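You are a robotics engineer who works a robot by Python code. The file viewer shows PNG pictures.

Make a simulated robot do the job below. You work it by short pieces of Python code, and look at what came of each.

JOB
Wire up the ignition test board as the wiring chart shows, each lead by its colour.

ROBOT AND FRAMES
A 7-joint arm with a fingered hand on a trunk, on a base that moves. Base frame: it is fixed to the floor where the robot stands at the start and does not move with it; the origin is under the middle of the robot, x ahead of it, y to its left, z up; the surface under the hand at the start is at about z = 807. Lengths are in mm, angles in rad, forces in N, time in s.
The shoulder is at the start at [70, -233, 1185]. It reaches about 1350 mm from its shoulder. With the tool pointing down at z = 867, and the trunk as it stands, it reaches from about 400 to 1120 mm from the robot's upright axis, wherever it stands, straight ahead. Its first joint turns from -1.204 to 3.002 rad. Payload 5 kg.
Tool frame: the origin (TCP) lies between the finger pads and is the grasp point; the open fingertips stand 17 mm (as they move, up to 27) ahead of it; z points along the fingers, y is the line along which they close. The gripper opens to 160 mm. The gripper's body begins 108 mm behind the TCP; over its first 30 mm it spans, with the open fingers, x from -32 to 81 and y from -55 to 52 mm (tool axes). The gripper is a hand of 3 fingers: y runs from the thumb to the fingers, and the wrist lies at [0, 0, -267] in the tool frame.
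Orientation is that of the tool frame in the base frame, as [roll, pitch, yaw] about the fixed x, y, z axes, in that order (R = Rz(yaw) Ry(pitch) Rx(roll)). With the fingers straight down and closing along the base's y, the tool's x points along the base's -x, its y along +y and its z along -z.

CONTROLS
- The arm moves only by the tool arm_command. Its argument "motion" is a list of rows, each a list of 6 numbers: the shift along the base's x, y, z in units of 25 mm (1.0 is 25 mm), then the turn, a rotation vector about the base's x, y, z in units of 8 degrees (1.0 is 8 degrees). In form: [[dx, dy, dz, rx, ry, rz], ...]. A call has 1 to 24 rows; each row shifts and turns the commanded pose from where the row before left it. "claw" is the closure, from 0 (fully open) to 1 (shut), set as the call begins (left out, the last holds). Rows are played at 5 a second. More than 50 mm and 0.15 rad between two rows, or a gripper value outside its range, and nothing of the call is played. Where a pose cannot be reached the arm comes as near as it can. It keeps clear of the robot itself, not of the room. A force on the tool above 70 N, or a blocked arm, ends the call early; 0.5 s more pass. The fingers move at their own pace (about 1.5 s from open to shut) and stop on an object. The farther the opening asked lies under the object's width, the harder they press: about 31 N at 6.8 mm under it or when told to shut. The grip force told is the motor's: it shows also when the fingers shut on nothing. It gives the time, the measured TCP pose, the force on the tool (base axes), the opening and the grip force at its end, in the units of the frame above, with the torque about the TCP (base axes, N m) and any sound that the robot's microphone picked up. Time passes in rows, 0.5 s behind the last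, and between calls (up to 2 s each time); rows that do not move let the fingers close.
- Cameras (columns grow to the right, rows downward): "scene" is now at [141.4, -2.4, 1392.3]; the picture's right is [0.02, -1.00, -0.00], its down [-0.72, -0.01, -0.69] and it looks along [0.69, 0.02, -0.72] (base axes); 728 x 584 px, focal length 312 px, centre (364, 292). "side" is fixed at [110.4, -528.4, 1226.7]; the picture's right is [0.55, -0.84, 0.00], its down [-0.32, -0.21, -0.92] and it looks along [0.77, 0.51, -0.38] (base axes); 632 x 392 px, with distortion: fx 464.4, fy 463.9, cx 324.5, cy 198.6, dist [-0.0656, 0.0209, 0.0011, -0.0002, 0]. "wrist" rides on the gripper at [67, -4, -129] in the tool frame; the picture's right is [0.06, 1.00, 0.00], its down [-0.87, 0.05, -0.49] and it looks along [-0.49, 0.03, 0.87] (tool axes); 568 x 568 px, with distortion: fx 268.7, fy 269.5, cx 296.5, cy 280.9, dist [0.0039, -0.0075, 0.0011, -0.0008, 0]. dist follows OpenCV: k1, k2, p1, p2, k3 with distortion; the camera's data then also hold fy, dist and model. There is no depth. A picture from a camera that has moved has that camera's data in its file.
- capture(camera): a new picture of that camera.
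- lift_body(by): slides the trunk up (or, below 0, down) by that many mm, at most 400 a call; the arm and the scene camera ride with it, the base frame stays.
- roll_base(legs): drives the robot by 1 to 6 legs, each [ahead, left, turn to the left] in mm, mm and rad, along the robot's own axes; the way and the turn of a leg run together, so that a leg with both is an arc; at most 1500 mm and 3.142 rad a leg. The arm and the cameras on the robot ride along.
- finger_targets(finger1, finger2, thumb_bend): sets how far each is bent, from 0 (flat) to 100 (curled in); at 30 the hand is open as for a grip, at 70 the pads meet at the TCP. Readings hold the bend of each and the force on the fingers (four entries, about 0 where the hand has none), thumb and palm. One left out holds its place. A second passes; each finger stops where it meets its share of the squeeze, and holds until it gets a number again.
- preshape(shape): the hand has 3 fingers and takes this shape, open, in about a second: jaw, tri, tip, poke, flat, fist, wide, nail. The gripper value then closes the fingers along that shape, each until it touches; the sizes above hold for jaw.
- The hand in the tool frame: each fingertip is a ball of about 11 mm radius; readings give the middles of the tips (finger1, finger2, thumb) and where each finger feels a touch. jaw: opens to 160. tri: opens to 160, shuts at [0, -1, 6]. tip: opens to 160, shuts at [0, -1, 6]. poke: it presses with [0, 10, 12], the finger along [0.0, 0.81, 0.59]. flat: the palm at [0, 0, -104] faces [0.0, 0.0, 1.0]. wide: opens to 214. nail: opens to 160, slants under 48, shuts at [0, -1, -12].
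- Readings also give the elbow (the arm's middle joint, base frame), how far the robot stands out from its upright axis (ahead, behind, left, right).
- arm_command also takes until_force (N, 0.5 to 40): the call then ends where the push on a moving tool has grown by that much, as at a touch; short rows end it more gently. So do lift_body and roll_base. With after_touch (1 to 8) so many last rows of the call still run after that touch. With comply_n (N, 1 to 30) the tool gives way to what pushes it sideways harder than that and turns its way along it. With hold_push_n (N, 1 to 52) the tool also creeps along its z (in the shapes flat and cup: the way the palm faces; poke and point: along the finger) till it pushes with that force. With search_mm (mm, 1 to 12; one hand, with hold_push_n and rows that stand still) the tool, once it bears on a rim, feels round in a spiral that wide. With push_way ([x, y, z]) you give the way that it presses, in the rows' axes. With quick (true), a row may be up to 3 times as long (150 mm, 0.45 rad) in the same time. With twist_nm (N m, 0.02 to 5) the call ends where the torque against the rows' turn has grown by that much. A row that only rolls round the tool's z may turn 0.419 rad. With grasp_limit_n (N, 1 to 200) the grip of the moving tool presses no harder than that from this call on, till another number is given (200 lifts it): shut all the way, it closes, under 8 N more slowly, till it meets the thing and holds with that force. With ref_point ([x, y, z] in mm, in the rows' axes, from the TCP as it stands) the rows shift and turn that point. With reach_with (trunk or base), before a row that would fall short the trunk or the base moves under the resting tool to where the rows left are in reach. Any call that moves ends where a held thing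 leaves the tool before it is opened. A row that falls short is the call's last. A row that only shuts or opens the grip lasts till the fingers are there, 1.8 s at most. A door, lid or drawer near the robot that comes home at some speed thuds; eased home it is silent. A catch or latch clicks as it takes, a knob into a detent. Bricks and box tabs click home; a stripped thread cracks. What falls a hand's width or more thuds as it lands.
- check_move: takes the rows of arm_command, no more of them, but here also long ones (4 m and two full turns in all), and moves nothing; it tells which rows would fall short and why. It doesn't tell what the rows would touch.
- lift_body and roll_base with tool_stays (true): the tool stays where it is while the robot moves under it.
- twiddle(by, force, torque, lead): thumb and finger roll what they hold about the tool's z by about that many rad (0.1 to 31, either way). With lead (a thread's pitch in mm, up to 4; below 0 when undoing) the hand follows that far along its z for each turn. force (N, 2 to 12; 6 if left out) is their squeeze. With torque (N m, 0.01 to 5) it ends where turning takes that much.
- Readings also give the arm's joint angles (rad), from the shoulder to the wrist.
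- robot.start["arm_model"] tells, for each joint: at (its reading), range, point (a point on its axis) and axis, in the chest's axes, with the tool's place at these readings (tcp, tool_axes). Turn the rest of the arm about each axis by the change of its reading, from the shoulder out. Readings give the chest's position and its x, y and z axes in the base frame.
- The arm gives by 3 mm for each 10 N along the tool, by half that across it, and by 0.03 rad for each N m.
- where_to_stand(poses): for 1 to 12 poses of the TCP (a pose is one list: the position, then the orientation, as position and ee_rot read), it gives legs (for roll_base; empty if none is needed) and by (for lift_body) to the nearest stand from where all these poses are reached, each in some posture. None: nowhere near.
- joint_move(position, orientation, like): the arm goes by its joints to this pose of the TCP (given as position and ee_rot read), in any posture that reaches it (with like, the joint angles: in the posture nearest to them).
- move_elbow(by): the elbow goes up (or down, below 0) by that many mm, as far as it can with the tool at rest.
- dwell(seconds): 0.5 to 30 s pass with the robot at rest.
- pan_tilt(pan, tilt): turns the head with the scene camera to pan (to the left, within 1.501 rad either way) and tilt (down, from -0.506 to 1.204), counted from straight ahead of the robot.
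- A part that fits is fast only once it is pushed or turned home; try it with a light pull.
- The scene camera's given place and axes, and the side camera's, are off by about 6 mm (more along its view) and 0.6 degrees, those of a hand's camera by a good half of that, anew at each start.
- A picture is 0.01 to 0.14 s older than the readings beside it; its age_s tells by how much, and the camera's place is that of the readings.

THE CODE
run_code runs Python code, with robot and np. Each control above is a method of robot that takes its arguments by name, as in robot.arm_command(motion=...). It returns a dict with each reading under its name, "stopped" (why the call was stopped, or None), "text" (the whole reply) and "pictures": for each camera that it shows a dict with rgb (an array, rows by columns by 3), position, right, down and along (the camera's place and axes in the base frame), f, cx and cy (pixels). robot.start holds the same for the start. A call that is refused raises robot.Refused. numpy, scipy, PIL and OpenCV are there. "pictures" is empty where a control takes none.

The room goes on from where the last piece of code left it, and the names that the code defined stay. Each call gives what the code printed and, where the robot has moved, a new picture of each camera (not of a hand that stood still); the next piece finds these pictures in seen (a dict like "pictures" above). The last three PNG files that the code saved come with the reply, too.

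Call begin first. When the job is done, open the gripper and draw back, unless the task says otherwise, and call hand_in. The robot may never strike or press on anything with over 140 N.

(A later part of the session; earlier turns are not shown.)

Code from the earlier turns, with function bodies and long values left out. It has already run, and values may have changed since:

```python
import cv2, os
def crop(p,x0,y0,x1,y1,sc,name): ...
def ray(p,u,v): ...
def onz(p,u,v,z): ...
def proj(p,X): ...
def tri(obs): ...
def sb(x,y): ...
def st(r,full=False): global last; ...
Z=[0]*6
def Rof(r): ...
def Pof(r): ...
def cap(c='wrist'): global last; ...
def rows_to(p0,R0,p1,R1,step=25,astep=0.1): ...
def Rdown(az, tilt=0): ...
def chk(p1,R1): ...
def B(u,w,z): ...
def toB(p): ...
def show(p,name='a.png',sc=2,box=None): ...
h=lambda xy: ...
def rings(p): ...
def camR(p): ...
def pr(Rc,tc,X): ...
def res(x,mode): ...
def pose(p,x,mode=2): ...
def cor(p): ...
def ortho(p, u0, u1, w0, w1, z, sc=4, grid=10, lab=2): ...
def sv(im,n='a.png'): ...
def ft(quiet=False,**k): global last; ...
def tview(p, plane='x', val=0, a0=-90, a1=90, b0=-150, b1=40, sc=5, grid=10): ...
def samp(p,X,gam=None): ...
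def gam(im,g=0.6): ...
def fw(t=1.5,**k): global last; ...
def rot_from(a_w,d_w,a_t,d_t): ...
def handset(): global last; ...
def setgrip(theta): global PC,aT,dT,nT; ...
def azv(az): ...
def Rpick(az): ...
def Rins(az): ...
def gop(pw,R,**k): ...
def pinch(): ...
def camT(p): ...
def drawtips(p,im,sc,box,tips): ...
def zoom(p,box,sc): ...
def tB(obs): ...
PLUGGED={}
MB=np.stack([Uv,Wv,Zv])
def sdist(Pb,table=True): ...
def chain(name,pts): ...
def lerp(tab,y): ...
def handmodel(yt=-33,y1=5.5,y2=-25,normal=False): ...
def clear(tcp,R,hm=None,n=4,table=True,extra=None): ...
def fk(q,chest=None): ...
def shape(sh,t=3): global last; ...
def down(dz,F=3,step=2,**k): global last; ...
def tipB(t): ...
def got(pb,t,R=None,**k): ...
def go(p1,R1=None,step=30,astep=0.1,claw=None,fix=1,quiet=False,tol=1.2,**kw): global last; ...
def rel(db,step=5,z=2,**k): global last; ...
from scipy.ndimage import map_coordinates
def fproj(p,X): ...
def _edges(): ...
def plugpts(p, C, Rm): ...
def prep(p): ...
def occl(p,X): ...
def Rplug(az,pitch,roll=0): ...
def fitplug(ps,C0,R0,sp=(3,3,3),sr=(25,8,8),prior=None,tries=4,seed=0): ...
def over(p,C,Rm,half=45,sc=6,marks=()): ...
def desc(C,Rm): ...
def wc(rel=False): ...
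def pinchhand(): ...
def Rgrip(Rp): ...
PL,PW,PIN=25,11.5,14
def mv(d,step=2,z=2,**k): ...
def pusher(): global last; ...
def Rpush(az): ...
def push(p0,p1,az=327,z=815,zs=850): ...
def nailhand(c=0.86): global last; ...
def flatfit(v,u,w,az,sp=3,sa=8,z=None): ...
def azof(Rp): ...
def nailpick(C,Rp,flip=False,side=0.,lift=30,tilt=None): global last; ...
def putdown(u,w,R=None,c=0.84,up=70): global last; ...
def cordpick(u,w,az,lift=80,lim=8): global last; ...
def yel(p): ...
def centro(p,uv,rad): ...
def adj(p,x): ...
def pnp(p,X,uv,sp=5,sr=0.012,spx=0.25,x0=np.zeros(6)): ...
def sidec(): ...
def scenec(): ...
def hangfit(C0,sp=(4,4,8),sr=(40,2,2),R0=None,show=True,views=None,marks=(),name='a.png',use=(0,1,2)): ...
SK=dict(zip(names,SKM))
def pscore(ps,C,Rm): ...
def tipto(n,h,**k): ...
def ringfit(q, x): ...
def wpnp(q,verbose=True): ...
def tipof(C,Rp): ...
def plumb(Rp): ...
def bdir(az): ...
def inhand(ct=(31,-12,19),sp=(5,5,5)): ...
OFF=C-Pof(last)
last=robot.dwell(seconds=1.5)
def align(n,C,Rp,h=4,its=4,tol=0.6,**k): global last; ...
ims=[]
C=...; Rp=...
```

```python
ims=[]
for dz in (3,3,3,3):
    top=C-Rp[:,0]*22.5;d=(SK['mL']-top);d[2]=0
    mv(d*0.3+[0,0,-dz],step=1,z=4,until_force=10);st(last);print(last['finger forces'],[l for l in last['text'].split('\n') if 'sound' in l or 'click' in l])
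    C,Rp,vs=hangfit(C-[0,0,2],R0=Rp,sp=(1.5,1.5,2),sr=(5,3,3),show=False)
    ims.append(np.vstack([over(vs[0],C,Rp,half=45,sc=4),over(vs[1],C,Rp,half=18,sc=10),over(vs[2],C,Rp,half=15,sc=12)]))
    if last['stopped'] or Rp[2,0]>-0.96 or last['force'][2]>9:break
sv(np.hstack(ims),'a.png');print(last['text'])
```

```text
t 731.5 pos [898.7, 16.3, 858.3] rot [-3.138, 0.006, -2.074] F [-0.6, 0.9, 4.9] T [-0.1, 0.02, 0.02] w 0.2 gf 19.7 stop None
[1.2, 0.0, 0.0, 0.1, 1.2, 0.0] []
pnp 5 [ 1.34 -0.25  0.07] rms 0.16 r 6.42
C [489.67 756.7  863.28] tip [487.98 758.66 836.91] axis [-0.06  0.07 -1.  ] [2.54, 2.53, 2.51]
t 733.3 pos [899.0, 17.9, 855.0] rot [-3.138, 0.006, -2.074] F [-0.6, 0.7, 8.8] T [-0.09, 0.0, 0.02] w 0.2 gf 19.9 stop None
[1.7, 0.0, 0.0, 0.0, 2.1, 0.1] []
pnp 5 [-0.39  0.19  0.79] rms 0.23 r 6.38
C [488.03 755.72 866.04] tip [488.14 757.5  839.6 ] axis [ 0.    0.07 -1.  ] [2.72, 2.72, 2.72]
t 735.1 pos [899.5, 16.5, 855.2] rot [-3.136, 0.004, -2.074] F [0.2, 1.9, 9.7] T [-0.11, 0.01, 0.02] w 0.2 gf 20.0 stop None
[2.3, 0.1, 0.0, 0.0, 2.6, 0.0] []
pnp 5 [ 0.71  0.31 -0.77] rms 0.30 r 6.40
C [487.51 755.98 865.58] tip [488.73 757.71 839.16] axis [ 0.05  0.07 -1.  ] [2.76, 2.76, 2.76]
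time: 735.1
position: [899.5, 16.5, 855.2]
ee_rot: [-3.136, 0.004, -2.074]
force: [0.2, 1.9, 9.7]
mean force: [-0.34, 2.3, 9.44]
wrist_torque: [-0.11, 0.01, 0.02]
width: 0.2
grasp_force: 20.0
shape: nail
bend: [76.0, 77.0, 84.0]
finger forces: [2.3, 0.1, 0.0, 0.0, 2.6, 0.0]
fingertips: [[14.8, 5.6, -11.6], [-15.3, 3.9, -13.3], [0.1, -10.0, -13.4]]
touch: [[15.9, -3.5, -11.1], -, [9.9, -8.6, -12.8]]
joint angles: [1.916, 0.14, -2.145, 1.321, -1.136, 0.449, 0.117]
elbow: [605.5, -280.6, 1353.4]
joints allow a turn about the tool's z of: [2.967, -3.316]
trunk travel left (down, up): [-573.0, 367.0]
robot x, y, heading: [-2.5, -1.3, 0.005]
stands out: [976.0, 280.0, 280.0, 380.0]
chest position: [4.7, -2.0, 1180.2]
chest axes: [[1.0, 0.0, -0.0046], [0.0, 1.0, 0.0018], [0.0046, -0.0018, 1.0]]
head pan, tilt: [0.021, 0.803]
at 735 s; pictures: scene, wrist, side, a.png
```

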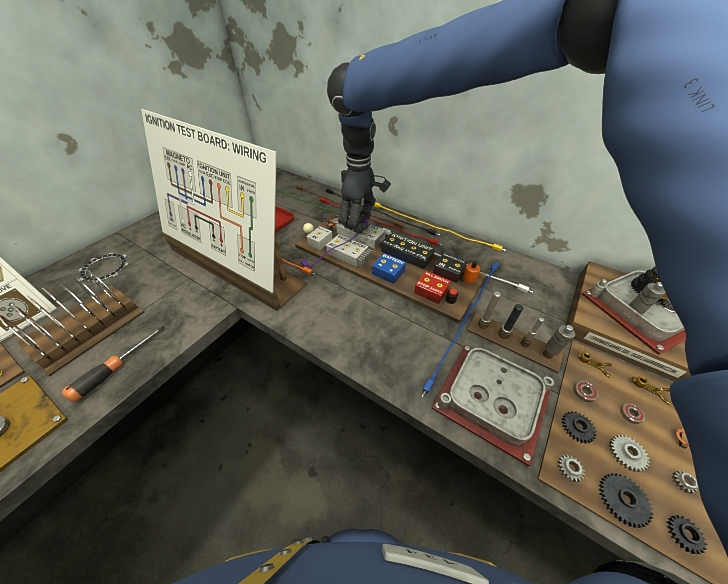

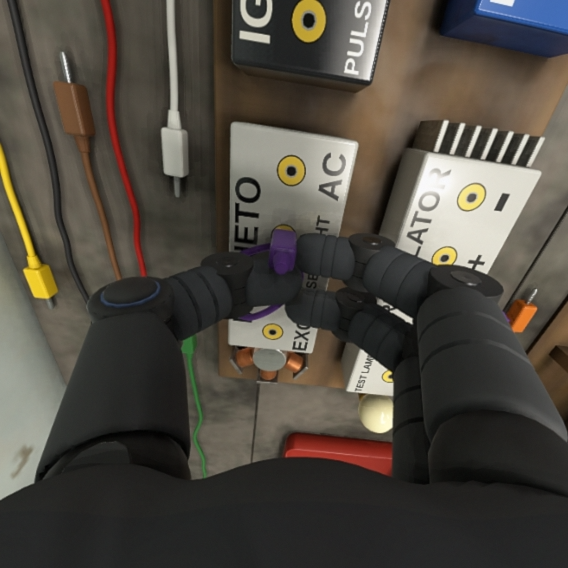

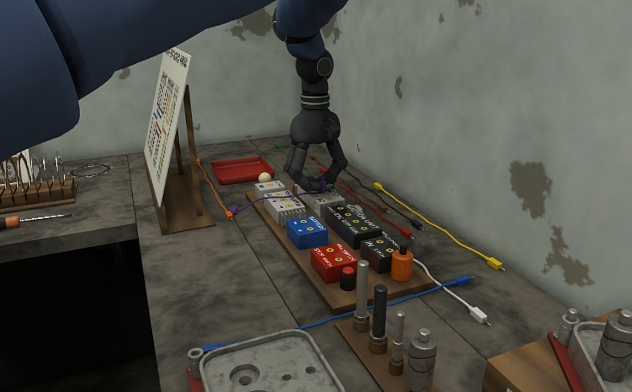

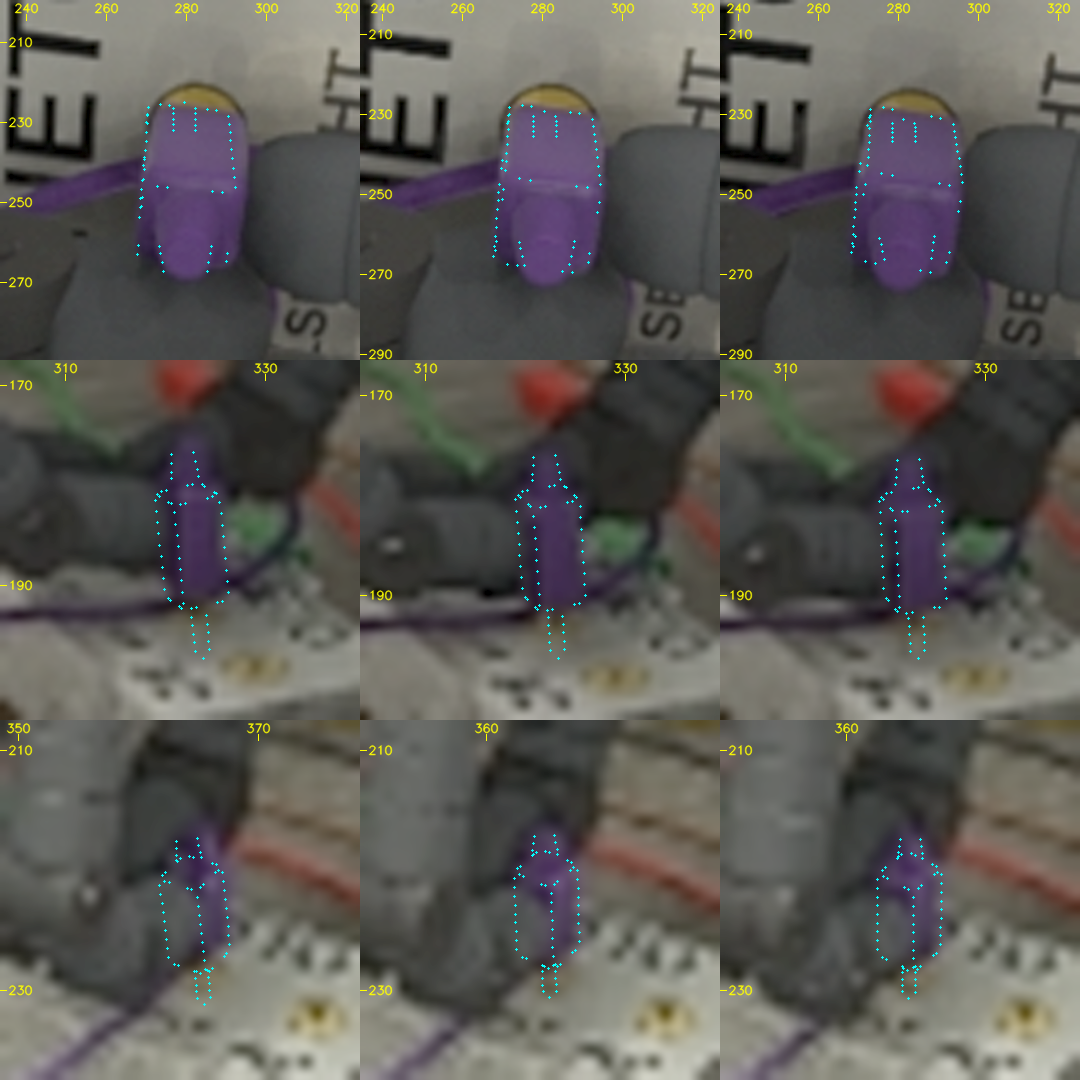

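```python
xw=Rof(last)[:,0]
mv(np.array([0,0,4.5])-1.5*xw,step=1);st(last)
last=robot.arm_command(motion=[Z]*8,claw=0.84);st(last)
mv(-6*xw+[0,0,4],step=2);rel((0,0,50),step=8)
C,Rp,vs=hangfit(C,R0=Rp,sp=(1.5,1.5,3),sr=(5,3,3))
```

```text
t 736.6 pos [900.3, 18.0, 855.6] rot [-3.138, 0.006, -2.074] F [0.1, 0.3, 4.1] T [-0.03, 0.01, -0.01] w 0.2 gf 20.0 stop None
t 740.1 pos [899.0, 18.3, 855.0] rot [-3.14, 0.007, -2.075] F [-0.8, 0.2, 0.5] T [-0.04, -0.02, -0.05] w 24.5 gf 0.0 stop None
pnp 5 [ 0.44  0.6  -0.21] rms 0.12 r 6.39
C [488.48 755.96 865.64] tip [488.62 755.24 839.15] axis [ 0.01 -0.03 -1.  ] [3.86, 3.86, 3.86]
at 744 s; pictures: scene, wrist, side, a.png
```

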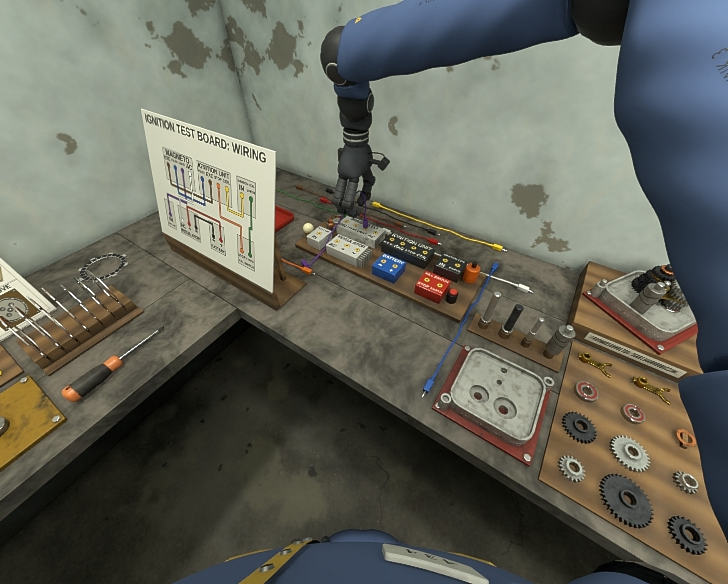

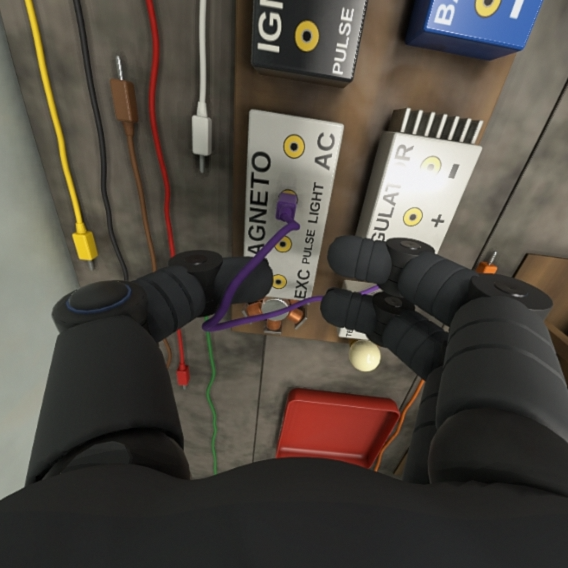

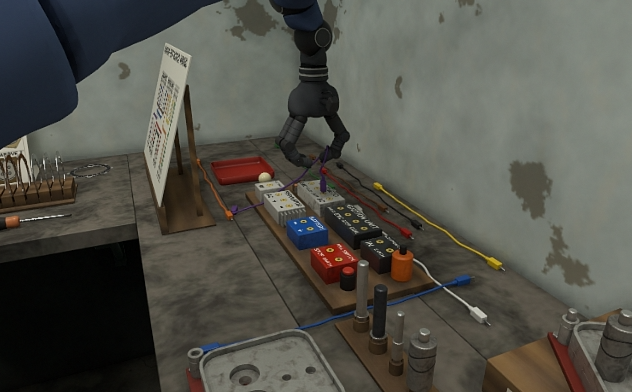

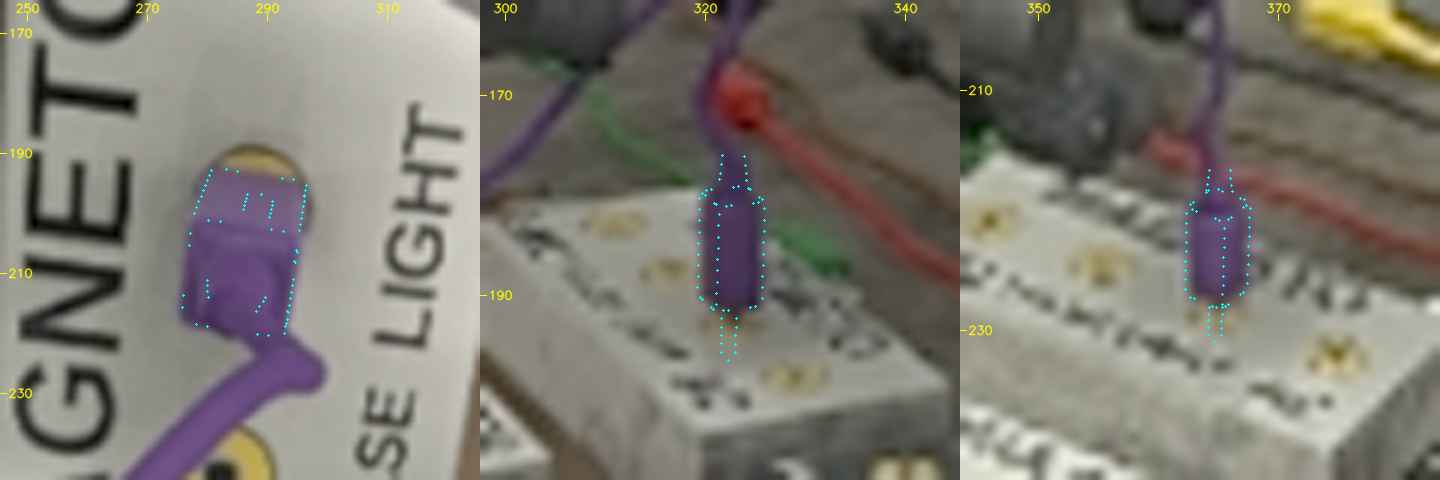

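```python
last=robot.arm_command(motion=[Z]*12,claw=0.35,grasp_limit_n=200);st(last)
a=cap()
mv(-15*Rof(last)[:,1]+[0,0,25],step=5);st(last)
sv(np.hstack([gam(a['rgb'],.7),gam(cap()['rgb'],.7)]),'a.png')
```

```text
t 747.0 pos [902.0, 22.2, 908.2] rot [-3.14, 0.007, -2.075] F [-0.2, 0.6, 0.0] T [0.02, -0.02, -0.02] w 102.0 gf 0.1 stop None
t 749.0 pos [915.6, 16.0, 933.7] rot [-3.14, 0.007, -2.075] F [-0.1, 0.0, 0.1] T [-0.03, 0.03, 0.04] w 102.0 gf 0.0 stop None
at 749 s; pictures: scene, wrist, side, a.png
```

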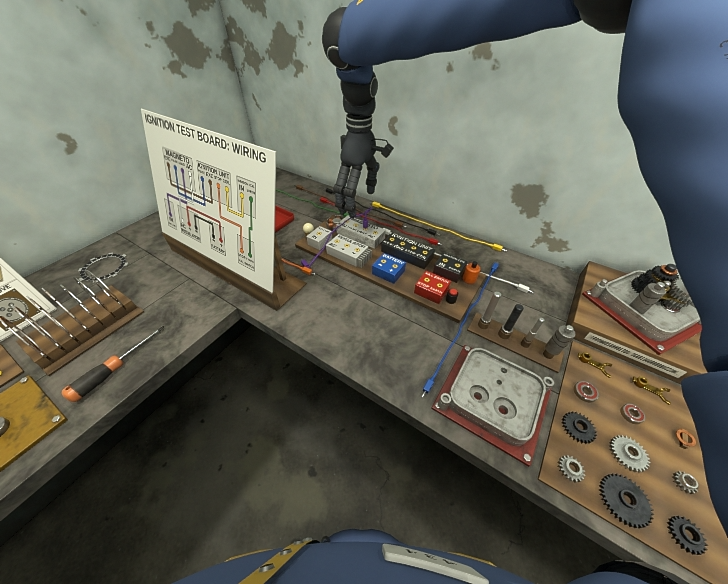

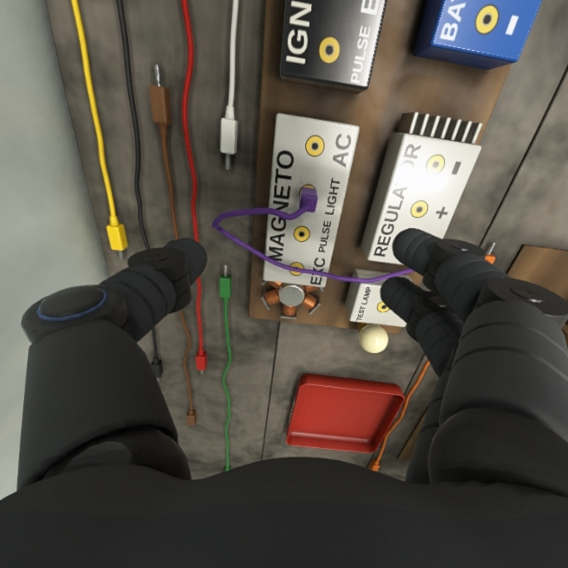

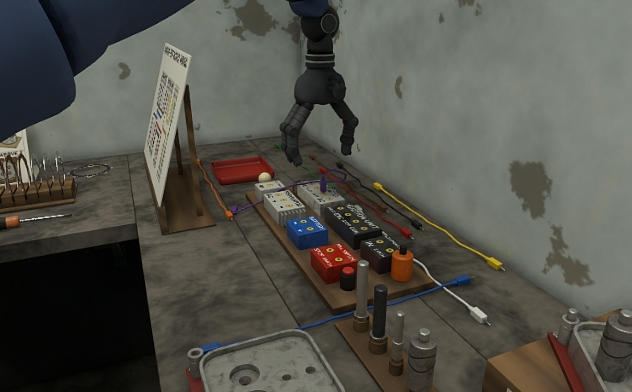

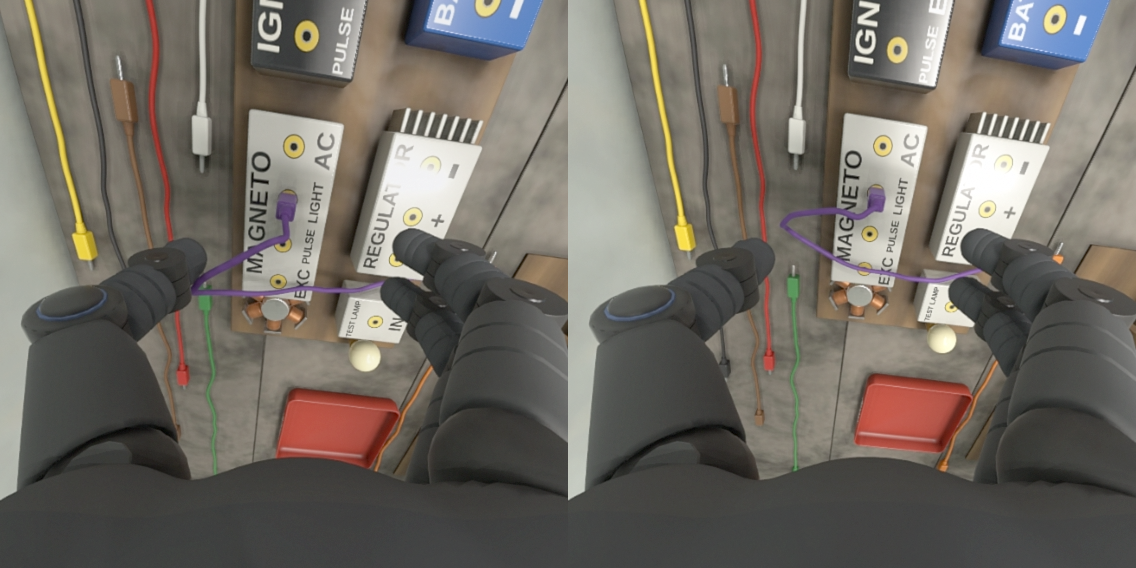

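```python
rel((0,0,30),step=10)
last=robot.arm_command(motion=[Z]*12,claw=1.0,grasp_limit_n=20);print(last['fingertips'])
R=Rdown(237);PT=np.array([0,-8,0.])
go(SK['mL']+[0,0,70]-R@PT,R,quiet=True)
def boardoff():
    q=wc(True);q2=wpnp(q);return q['position']-q2['position'],q2
o_,q2=boardoff();print(toB(o_))
go(SK['mL']+[o_[0],o_[1],50]-R@PT,R,quiet=True,tol=1)
def sound(r): return [l for l in r['text'].split('\n') if 'sound' in l.lower() or 'click' in l.lower()]
ims=[]
for i in range(7):
    rel((0,0,-3),step=1,z=3,until_force=12);print(toB(Pof(last)),last['force'],last.get('mean force'),last['finger forces'],sound(last),last['stopped'])
    ims.append(gam(zoom(cap('side'),(300,150,350,205),4.5),.7))
    if last['force'][2]>14 or last['stopped']:break
sv(np.hstack(ims),'a.png');print(last['text'])
```

```text
[[15.0, 3.6, -13.0], [-15.7, 3.7, -12.2], [0.7, -7.4, -15.4]]
pnp 5 [-1.03  0.32 -1.4 ] rms 0.16 r 6.64
[ 1.03 -0.32  1.4 ]
[488.64 747.39 894.1 ] [0.4, 0.4, -0.3] [0.06, 0.21, 0.01] [0.0, 0.1, 0.0, 0.0, 0.0, 0.1] [] None
[489.01 747.03 891.  ] [0.6, 0.2, 0.2] [0.13, -0.01, 0.12] [0.0, 0.0, 0.1, 0.1, 0.1, 0.0] [] None
[488.38 748.63 888.7 ] [0.1, 0.6, 0.4] [0.21, -0.33, -0.06] [0.0, 0.1, 0.0, 0.0, 0.0, 0.0] [] None
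[488.38 748.63 885.6 ] [0.6, 0.1, -0.1] [0.02, 0.05, 0.33] [0.1, 0.0, 0.1, 0.0, 0.0, 0.1] [] None
[487.8  748.29 883.5 ] [-0.4, 0.7, 0.3] [0.29, 0.01, -0.1] [0.0, 0.0, 0.1, 0.1, 0.1, 0.0] [] None
[488.01 746.6  882.1 ] [-0.4, 0.1, 4.9] [0.26, -0.17, 4.39] [0.0, 0.0, 0.0, 0.1, 0.0, 0.0] [] None
[490.1  745.96 882.2 ] [-0.1, 0.1, 9.6] [-0.2, -0.36, 9.45] [0.1, 0.0, 0.0, 0.0, 23.7, 0.0] [] None
time: 771.4
position: [892.5, 4.4, 882.2]
ee_rot: [-3.14, 0.0, -2.143]
force: [-0.1, 0.1, 9.6]
mean force: [-0.2, -0.36, 9.45]
wrist_torque: [-0.03, -0.06, -0.01]
width: 0.0
grasp_force: 19.9
shape: nail
bend: [77.0, 77.0, 86.0]
finger forces: [0.1, 0.0, 0.0, 0.0, 23.7, 0.0]
fingertips: [[14.7, 1.7, -13.2], [-15.0, 2.0, -12.5], [-0.3, -6.3, -15.7]]
touch: [-, -, [0.2, -3.2, -10.9]]
joint angles: [1.948, 0.169, -2.126, 1.349, -1.171, 0.461, 0.173]
elbow: [595.2, -294.1, 1365.6]
joints allow a turn about the tool's z of: [2.967, -3.316]
trunk travel left (down, up): [-571.0, 369.0]
robot x, y, heading: [-2.5, -1.3, 0.005]
stands out: [966.0, 280.0, 280.0, 396.0]
chest position: [5.7, -2.2, 1180.9]
chest axes: [[1.0, 0.0, -0.0046], [0.0, 1.0, 0.0021], [0.0046, -0.0021, 1.0]]
head pan, tilt: [0.021, 0.803]
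at 772 s; pictures: scene, wrist, side, a.png
```

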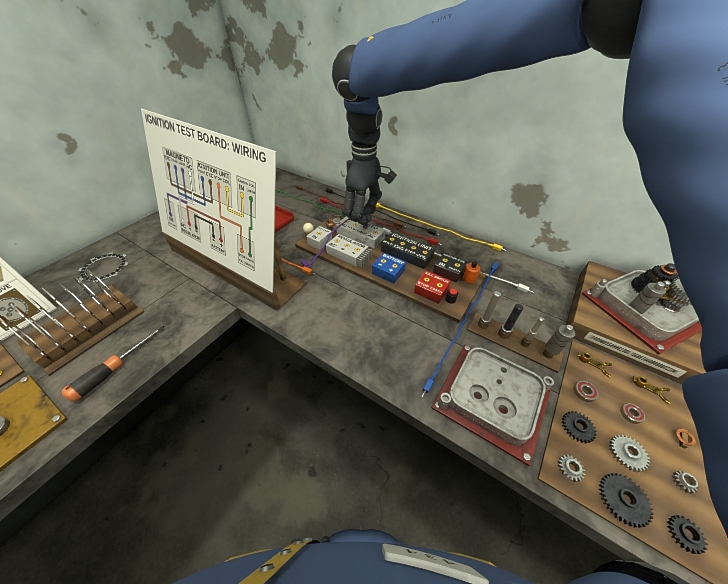

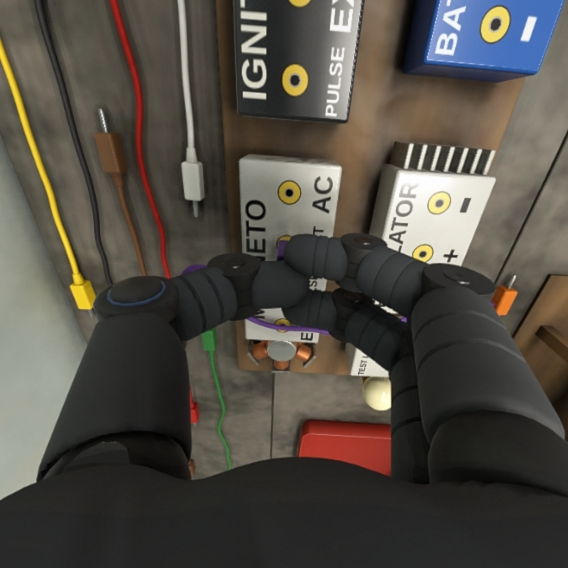

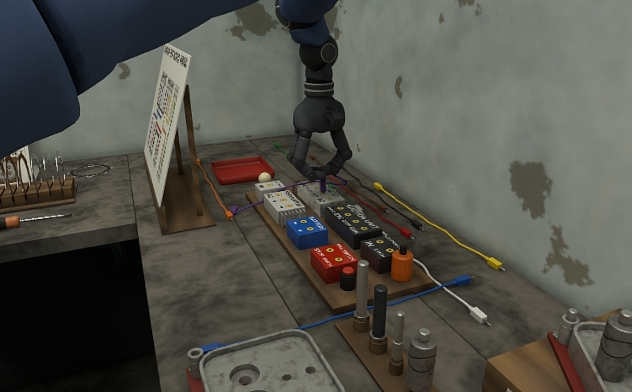

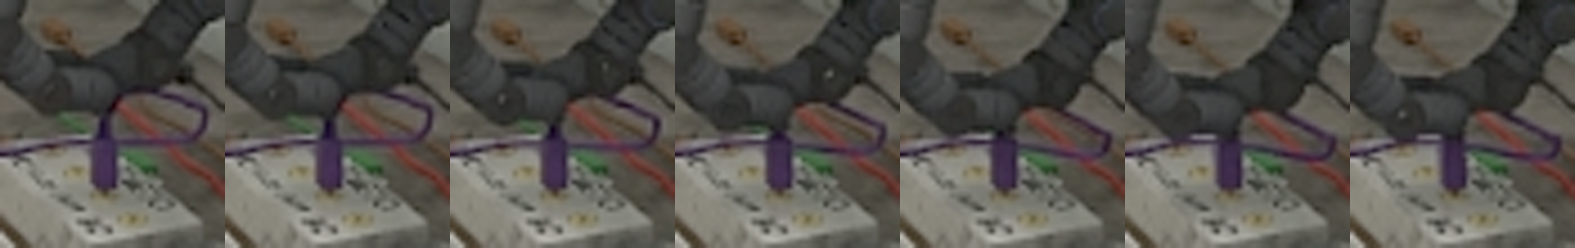

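```python
ims=[]
for i in range(7):
    rel((0,0,-2),step=1,z=3);print(toB(Pof(last)),last.get('mean force'),last['finger forces'],last['fingertips'][2],sound(last),last['stopped'])
    ims.append(gam(zoom(cap('side'),(308,160,340,205),7),.7))
    if last['force'][2]>27 or last['stopped']:break
sv(np.hstack(ims),'a.png')
```

```text
[488.62 747.17 878.2 ] [-0.03, -0.89, 8.12] [0.0, 0.0, 0.0, 0.1, 0.0, 0.0] [-0.3, -6.3, -15.7] [] None
[489.56 747.15 877.8 ] [-0.41, -1.5, 10.86] [0.0, 0.0, 0.0, 0.0, 25.3, 0.0] [-0.3, -6.3, -15.7] [] None
[488.16 748.3  876.5 ] [0.63, -1.15, 13.7] [0.0, 0.1, 0.0, 0.1, 28.3, 0.0] [-0.3, -6.3, -15.7] [] None
[488.13 748.44 876.2 ] [1.52, -1.53, 16.96] [0.1, 0.0, 0.0, 0.0, 31.8, 0.1] [-0.3, -6.3, -15.7] [] None
[488.61 748.25 875.7 ] [1.71, -1.67, 21.71] [0.0, 0.0, 0.1, 0.1, 38.1, 0.0] [-0.1, -5.5, -16.7] [] None
[488.86 748.08 875.5 ] [1.15, -3.85, 23.95] [0.0, 0.0, 0.0, 0.0, 41.3, 0.1] [-0.1, -5.5, -16.7] [] None
[488.08 747.99 874.4 ] [0.88, -4.95, 28.3] [0.0, 0.0, 0.0, 0.0, 48.7, 0.0] [-0.8, -5.7, -17.6] [] None
at 782 s; pictures: scene, wrist, side, a.png
```

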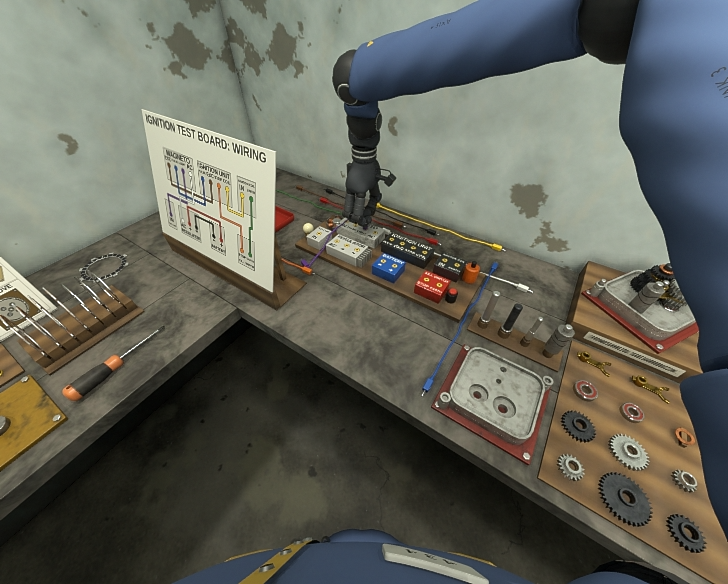

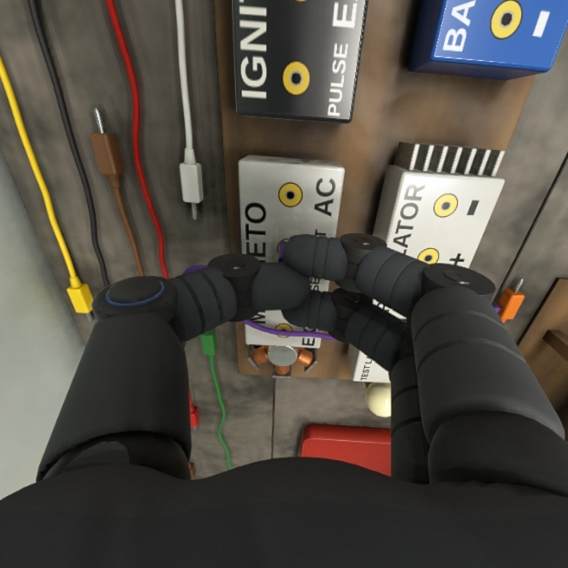

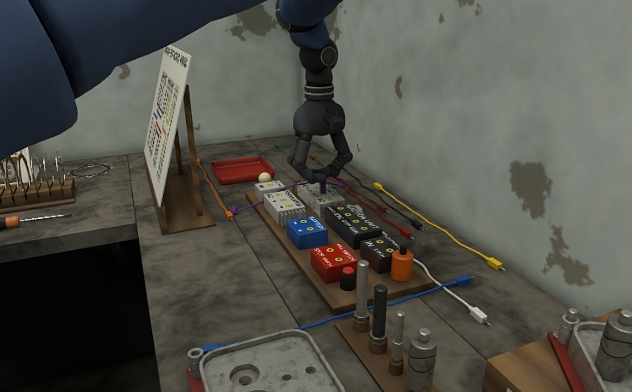

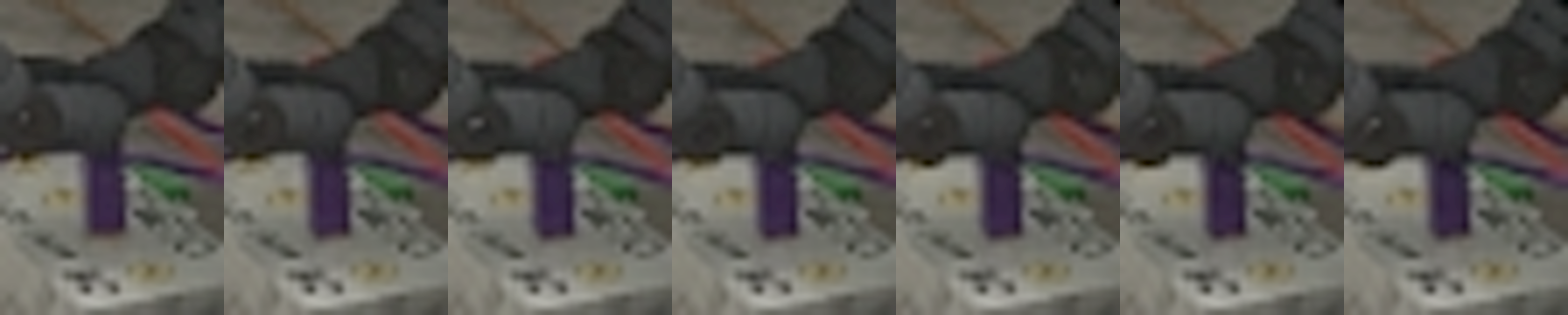

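```python
rel((0,0,20),step=3);rel((0,0,50),step=10)
last=robot.arm_command(motion=[Z]*10,claw=0.8,grasp_limit_n=200)
go(B(520,750,950),Rdown(237),quiet=True)
C,Rp,vs=hangfit(SK['mL']+[0,0,14],R0=plumb(Rp),sp=(1,1,3),sr=(5,1,1))
PLUGGED['mL']='purple'
go(B(500,620,970),Rdown(237,-15),quiet=True)
v1=wc();sv(ortho(v1,400,700,480,700,805,sc=4),'b.png')
```

```text
pnp 6 [ 0.52 -0.27  0.51] rms 0.09 r 6.41
C [488.88 755.99 859.45] tip [489.07 757.1  832.98] axis [ 0.01  0.04 -1.  ] [4.05, 4.05, 4.05]
at 796 s; pictures: scene, wrist, side, a.png, b.png
```

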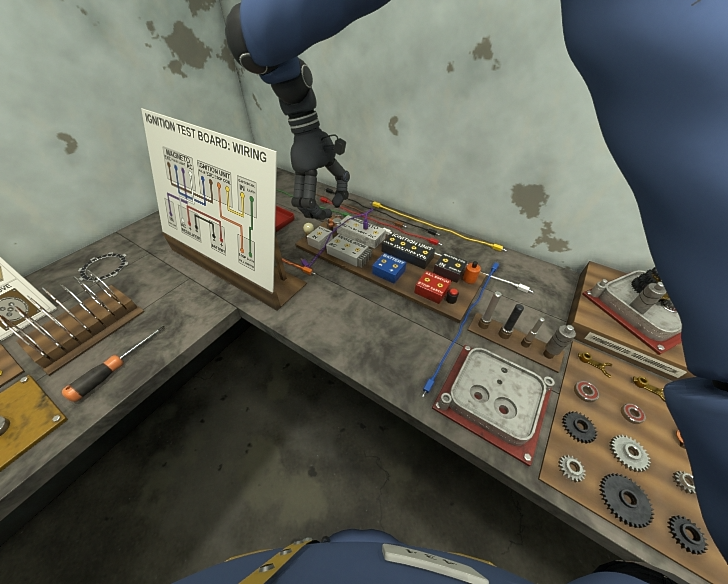

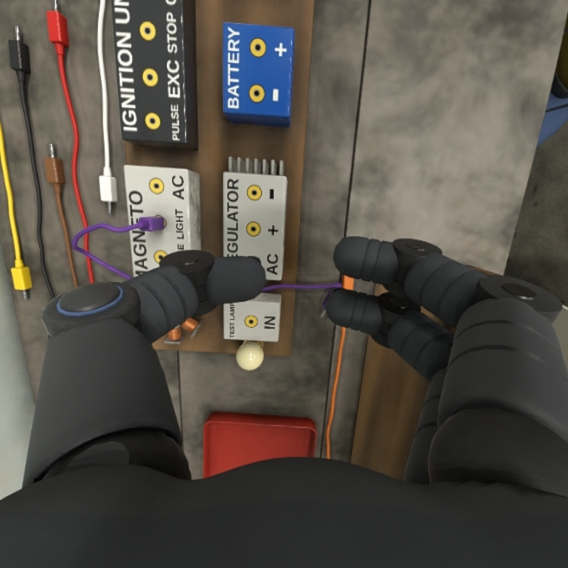

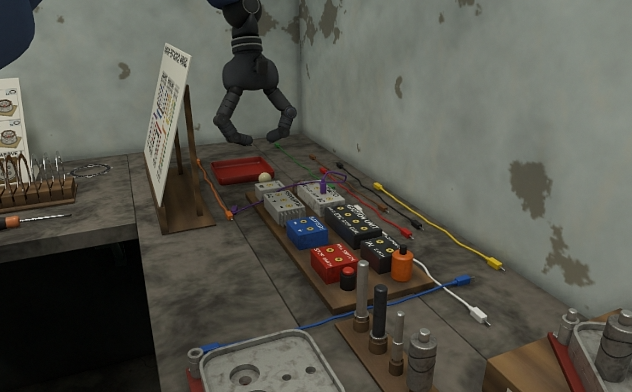

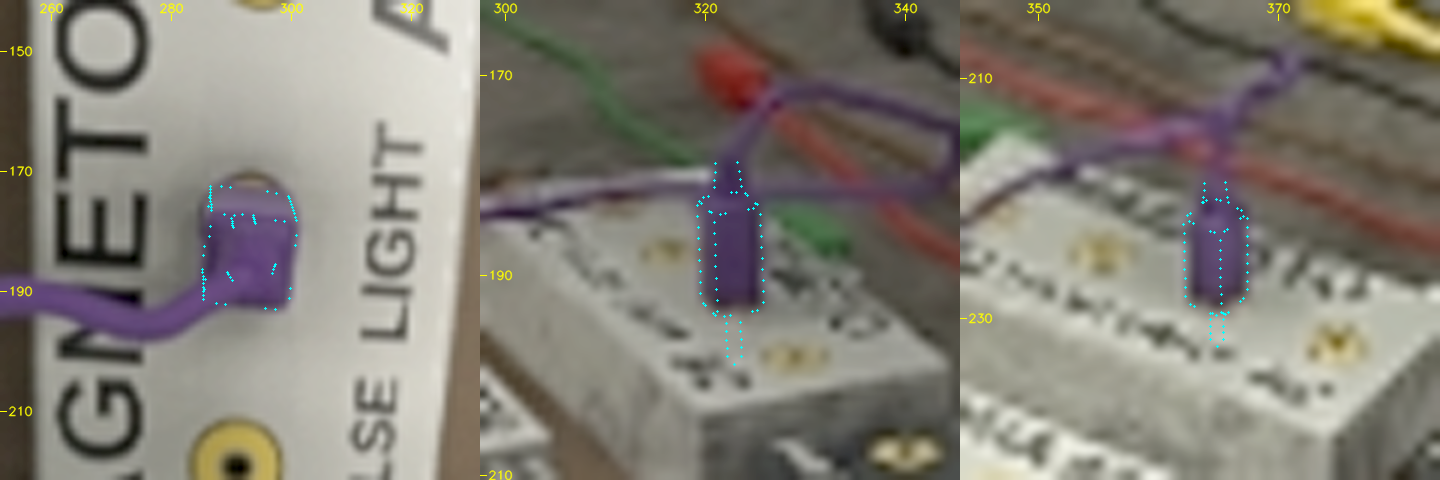

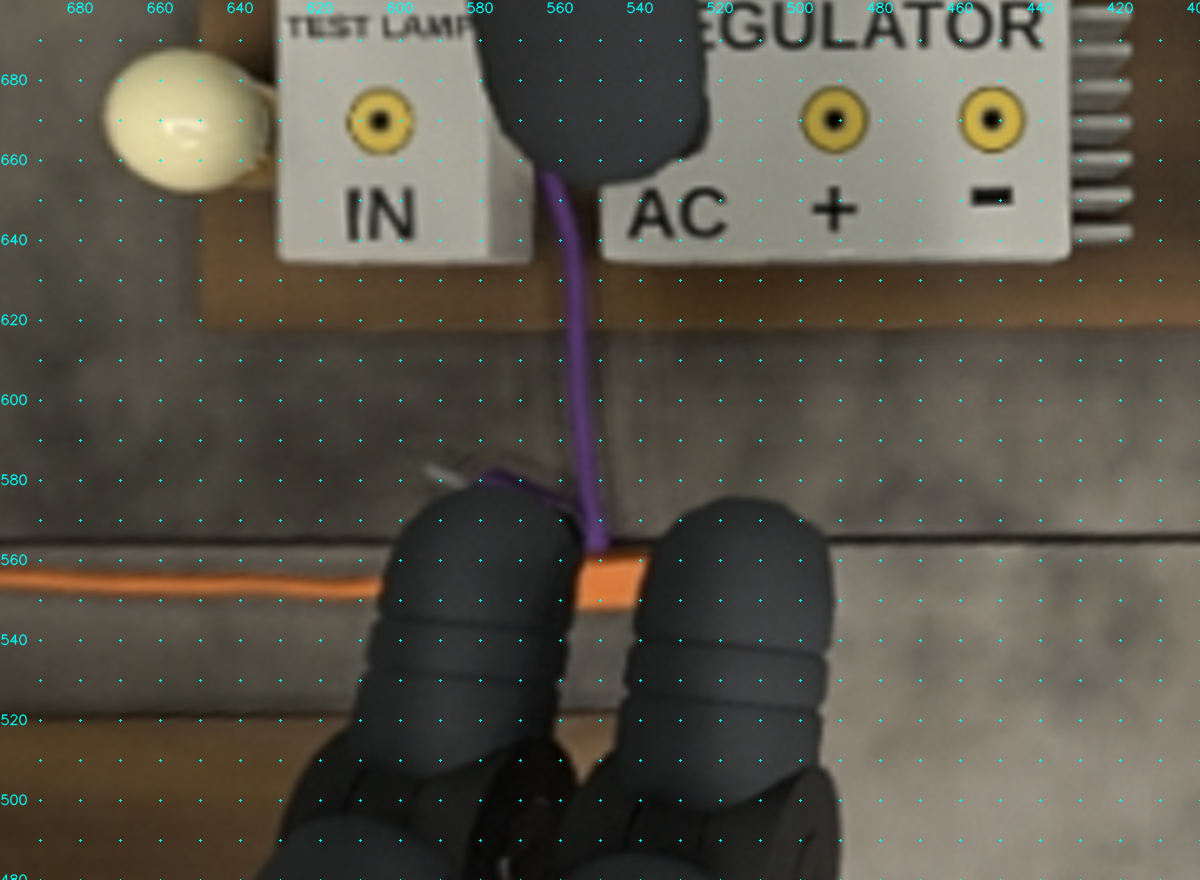

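```python
go(B(450,650,950),Rdown(237,0),quiet=True,claw=0.5)
v1=wpnp(wc());sd=sidec();sc_=scenec()
def epi(v,pts,others,zs=range(800,921,10),boxes=None,sc=(6,7)):
    ims=[]
    for o,s_ in zip(others,sc):
        uv=np.array([[fproj(o,onz(v,*p,z)) for z in zs] for p in pts]);lo=(uv.reshape(-1,2).min(0)-22).astype(int);hi=(uv.reshape(-1,2).max(0)+22).astype(int)
        im=gam(zoom(o,(lo[0],lo[1],hi[0],hi[1]),s_),.7)
        for k,l in enumerate(uv):
            for z,(a,b) in zip(zs,l):
                q=(int((a+.5-lo[0])*s_),int((b+.5-lo[1])*s_));cv2.circle(im,q,2,(0,255,255),-1)
                if z%20==0: cv2.putText(im,str(z),(q[0]+5,q[1]+3),0,.33,(0,255,255),1,cv2.LINE_AA)
        ims.append(im)
    H=max(i.shape[0] for i in ims);return np.hstack([np.pad(i,((0,H-i.shape[0]),(0,4),(0,0))) for i in ims])
def hue(p):
    h=cv2.cvtColor(p['rgb'],cv2.COLOR_RGB2HSV_FULL).astype(np.float32);return h[...,0]*360/256,h[...,1]/255,h[...,2]/255
COL={'purple':(280,25,.2),'blue':(215,15,.4),'orange':(24,10,.6),'green':(125,30,.3),'red':(0,10,.5),'yellow':(50,10,.55)}
def cmask(p,c):
    h,s_,v=hue(p);h0,dh,s0=COL[c]
    return ((np.abs((h-h0+180)%360-180)<dh)&(s_>s0)&(v>.08)).astype(np.float32)
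def carve(vs,c,u0,u1,w0,w1,z0=798,z1=930,d=2):
    g=np.stack(np.meshgrid(np.arange(u0,u1,d),np.arange(w0,w1,d),np.arange(z0,z1,d),indexing='ij'),-1).reshape(-1,3).astype(float);X=g@MB
    for v in vs:
        uv=fproj(v,X);m=map_coordinates(cmask(v,c),[uv[:,1],uv[:,0]],order=1)>.3;X=X[m];g=g[m]
    return g
g=carve([v1,sd,sc_],'purple',480,620,540,860)
for w in range(550,860,15):
    k=np.abs(g[:,1]-w)<3
    if k.any(): print(w,g[k].mean(0),g[k].std(0))
sv(ortho(v1,400,700,500,860,850,sc=3),'b.png')
```

```text
pnp 10 [-0.01  0.69  0.35] rms 0.08 r 6.49
565 [557.21 565.81 815.16] [5.71 0.58 3.09]
580 [568.12 579.29 808.32] [10.51  1.48  4.99]
595 [552.15 595.05 815.  ] [3.86 1.   3.61]
610 [553.15 609.46 817.62] [3.   1.62 2.22]
685 [562.   684.95 842.57] [3.02 1.   2.63]
760 [485.2 759.2 851.2] [0.98 1.6  1.6 ]
at 797 s; pictures: scene, wrist, side, b.png
```

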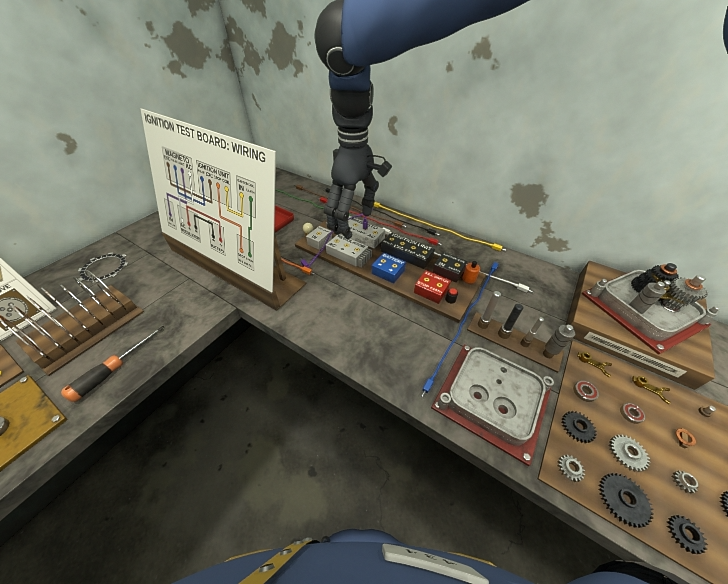

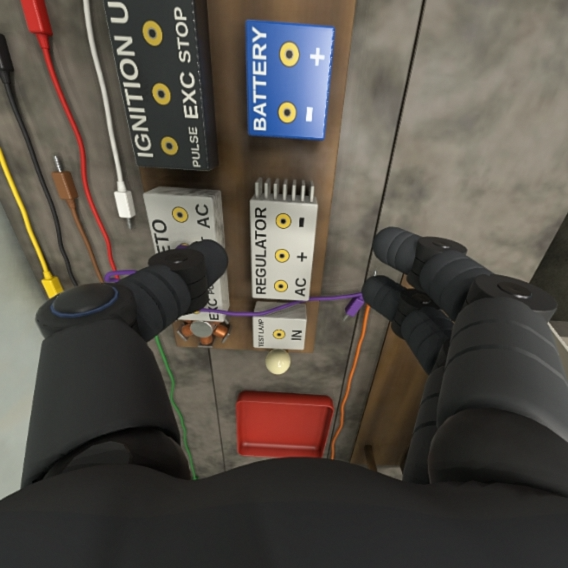

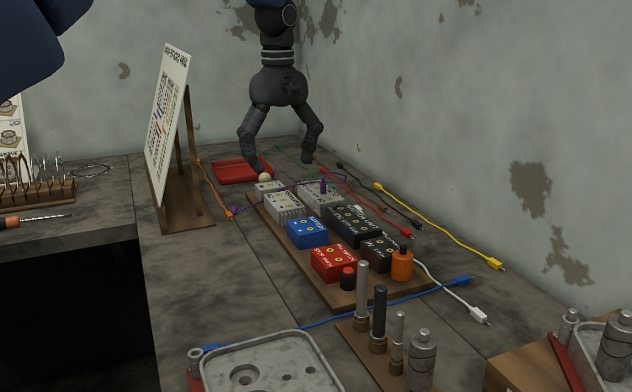

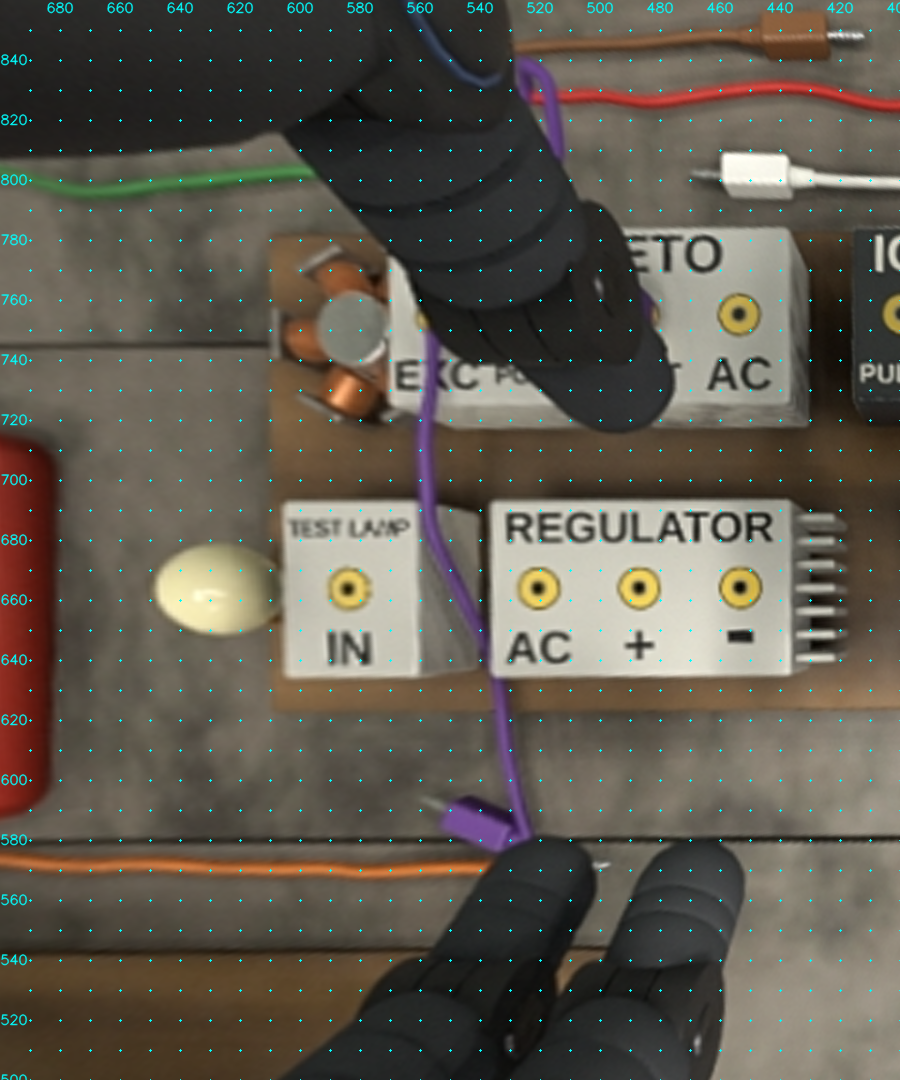

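```python
def cordpick(u,w,az,lift=70,lim=12,zs=799,c=0.84,show=True):
    global last
    R=Rdown(az)
    go(B(u,w,zs+45),R,quiet=True,claw=c);go(B(u,w,zs+13),R,quiet=True,tol=1.0)
    im=gam(zoom(cap(),(232,200,362,330),4),.7)
    down(22,3,1)
    last=robot.arm_command(motion=[Z]*8,claw=1.0,grasp_limit_n=lim,hold_push_n=3);print(last['finger forces'],last['fingertips'])
    im0=gam(zoom(cap(),(232,200,362,330),4),.7)
    rel((0,0,8),step=4);rel((0,0,lift-8),step=8);st(last);print(last['finger forces'],last['fingertips'])
    if show: sv(np.hstack([im,im0,gam(zoom(cap(),(200,130,400,330),2.6),.7)]),'a.png')
hmN=handmodel(-24,24,24,True)
print(clear(B(556,748,865),Rdown(147),hmN))
go(B(500,700,960),Rdown(192),quiet=True);go(B(556,748,940),Rdown(147),claw=0.84)
v1=wpnp(wc());sd=sidec()
sv(ortho(v1,480,620,660,830,850,sc=5),'b.png')
sv(epi(v1,[fproj(v1,B(556,750,850))],[sd],zs=range(840,881,10),sc=(10,)),'a.png')
```

```text
[(1.0, 'mag', 'th0'), (3.3, 'plug_mL', 'th1'), (10.2, 'rotor', 'f1_0'), (30.2, 'base', 'f1_0')]
t 802.1 pos [929.6, 58.4, 940.6] rot [-3.14, -0.004, 2.567] F [0.3, 0.5, -0.9] T [-0.01, 0.01, -0.02] w 23.6 gf 0.0 stop None
   q [1.953, 0.04, -2.093, 1.124, -1.279, 0.557, 1.637]
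pnp 11 [ 1.15 -0.66 -0.9 ] rms 0.09 r 6.48
at 802 s; pictures: scene, wrist, side, b.png, a.png
```

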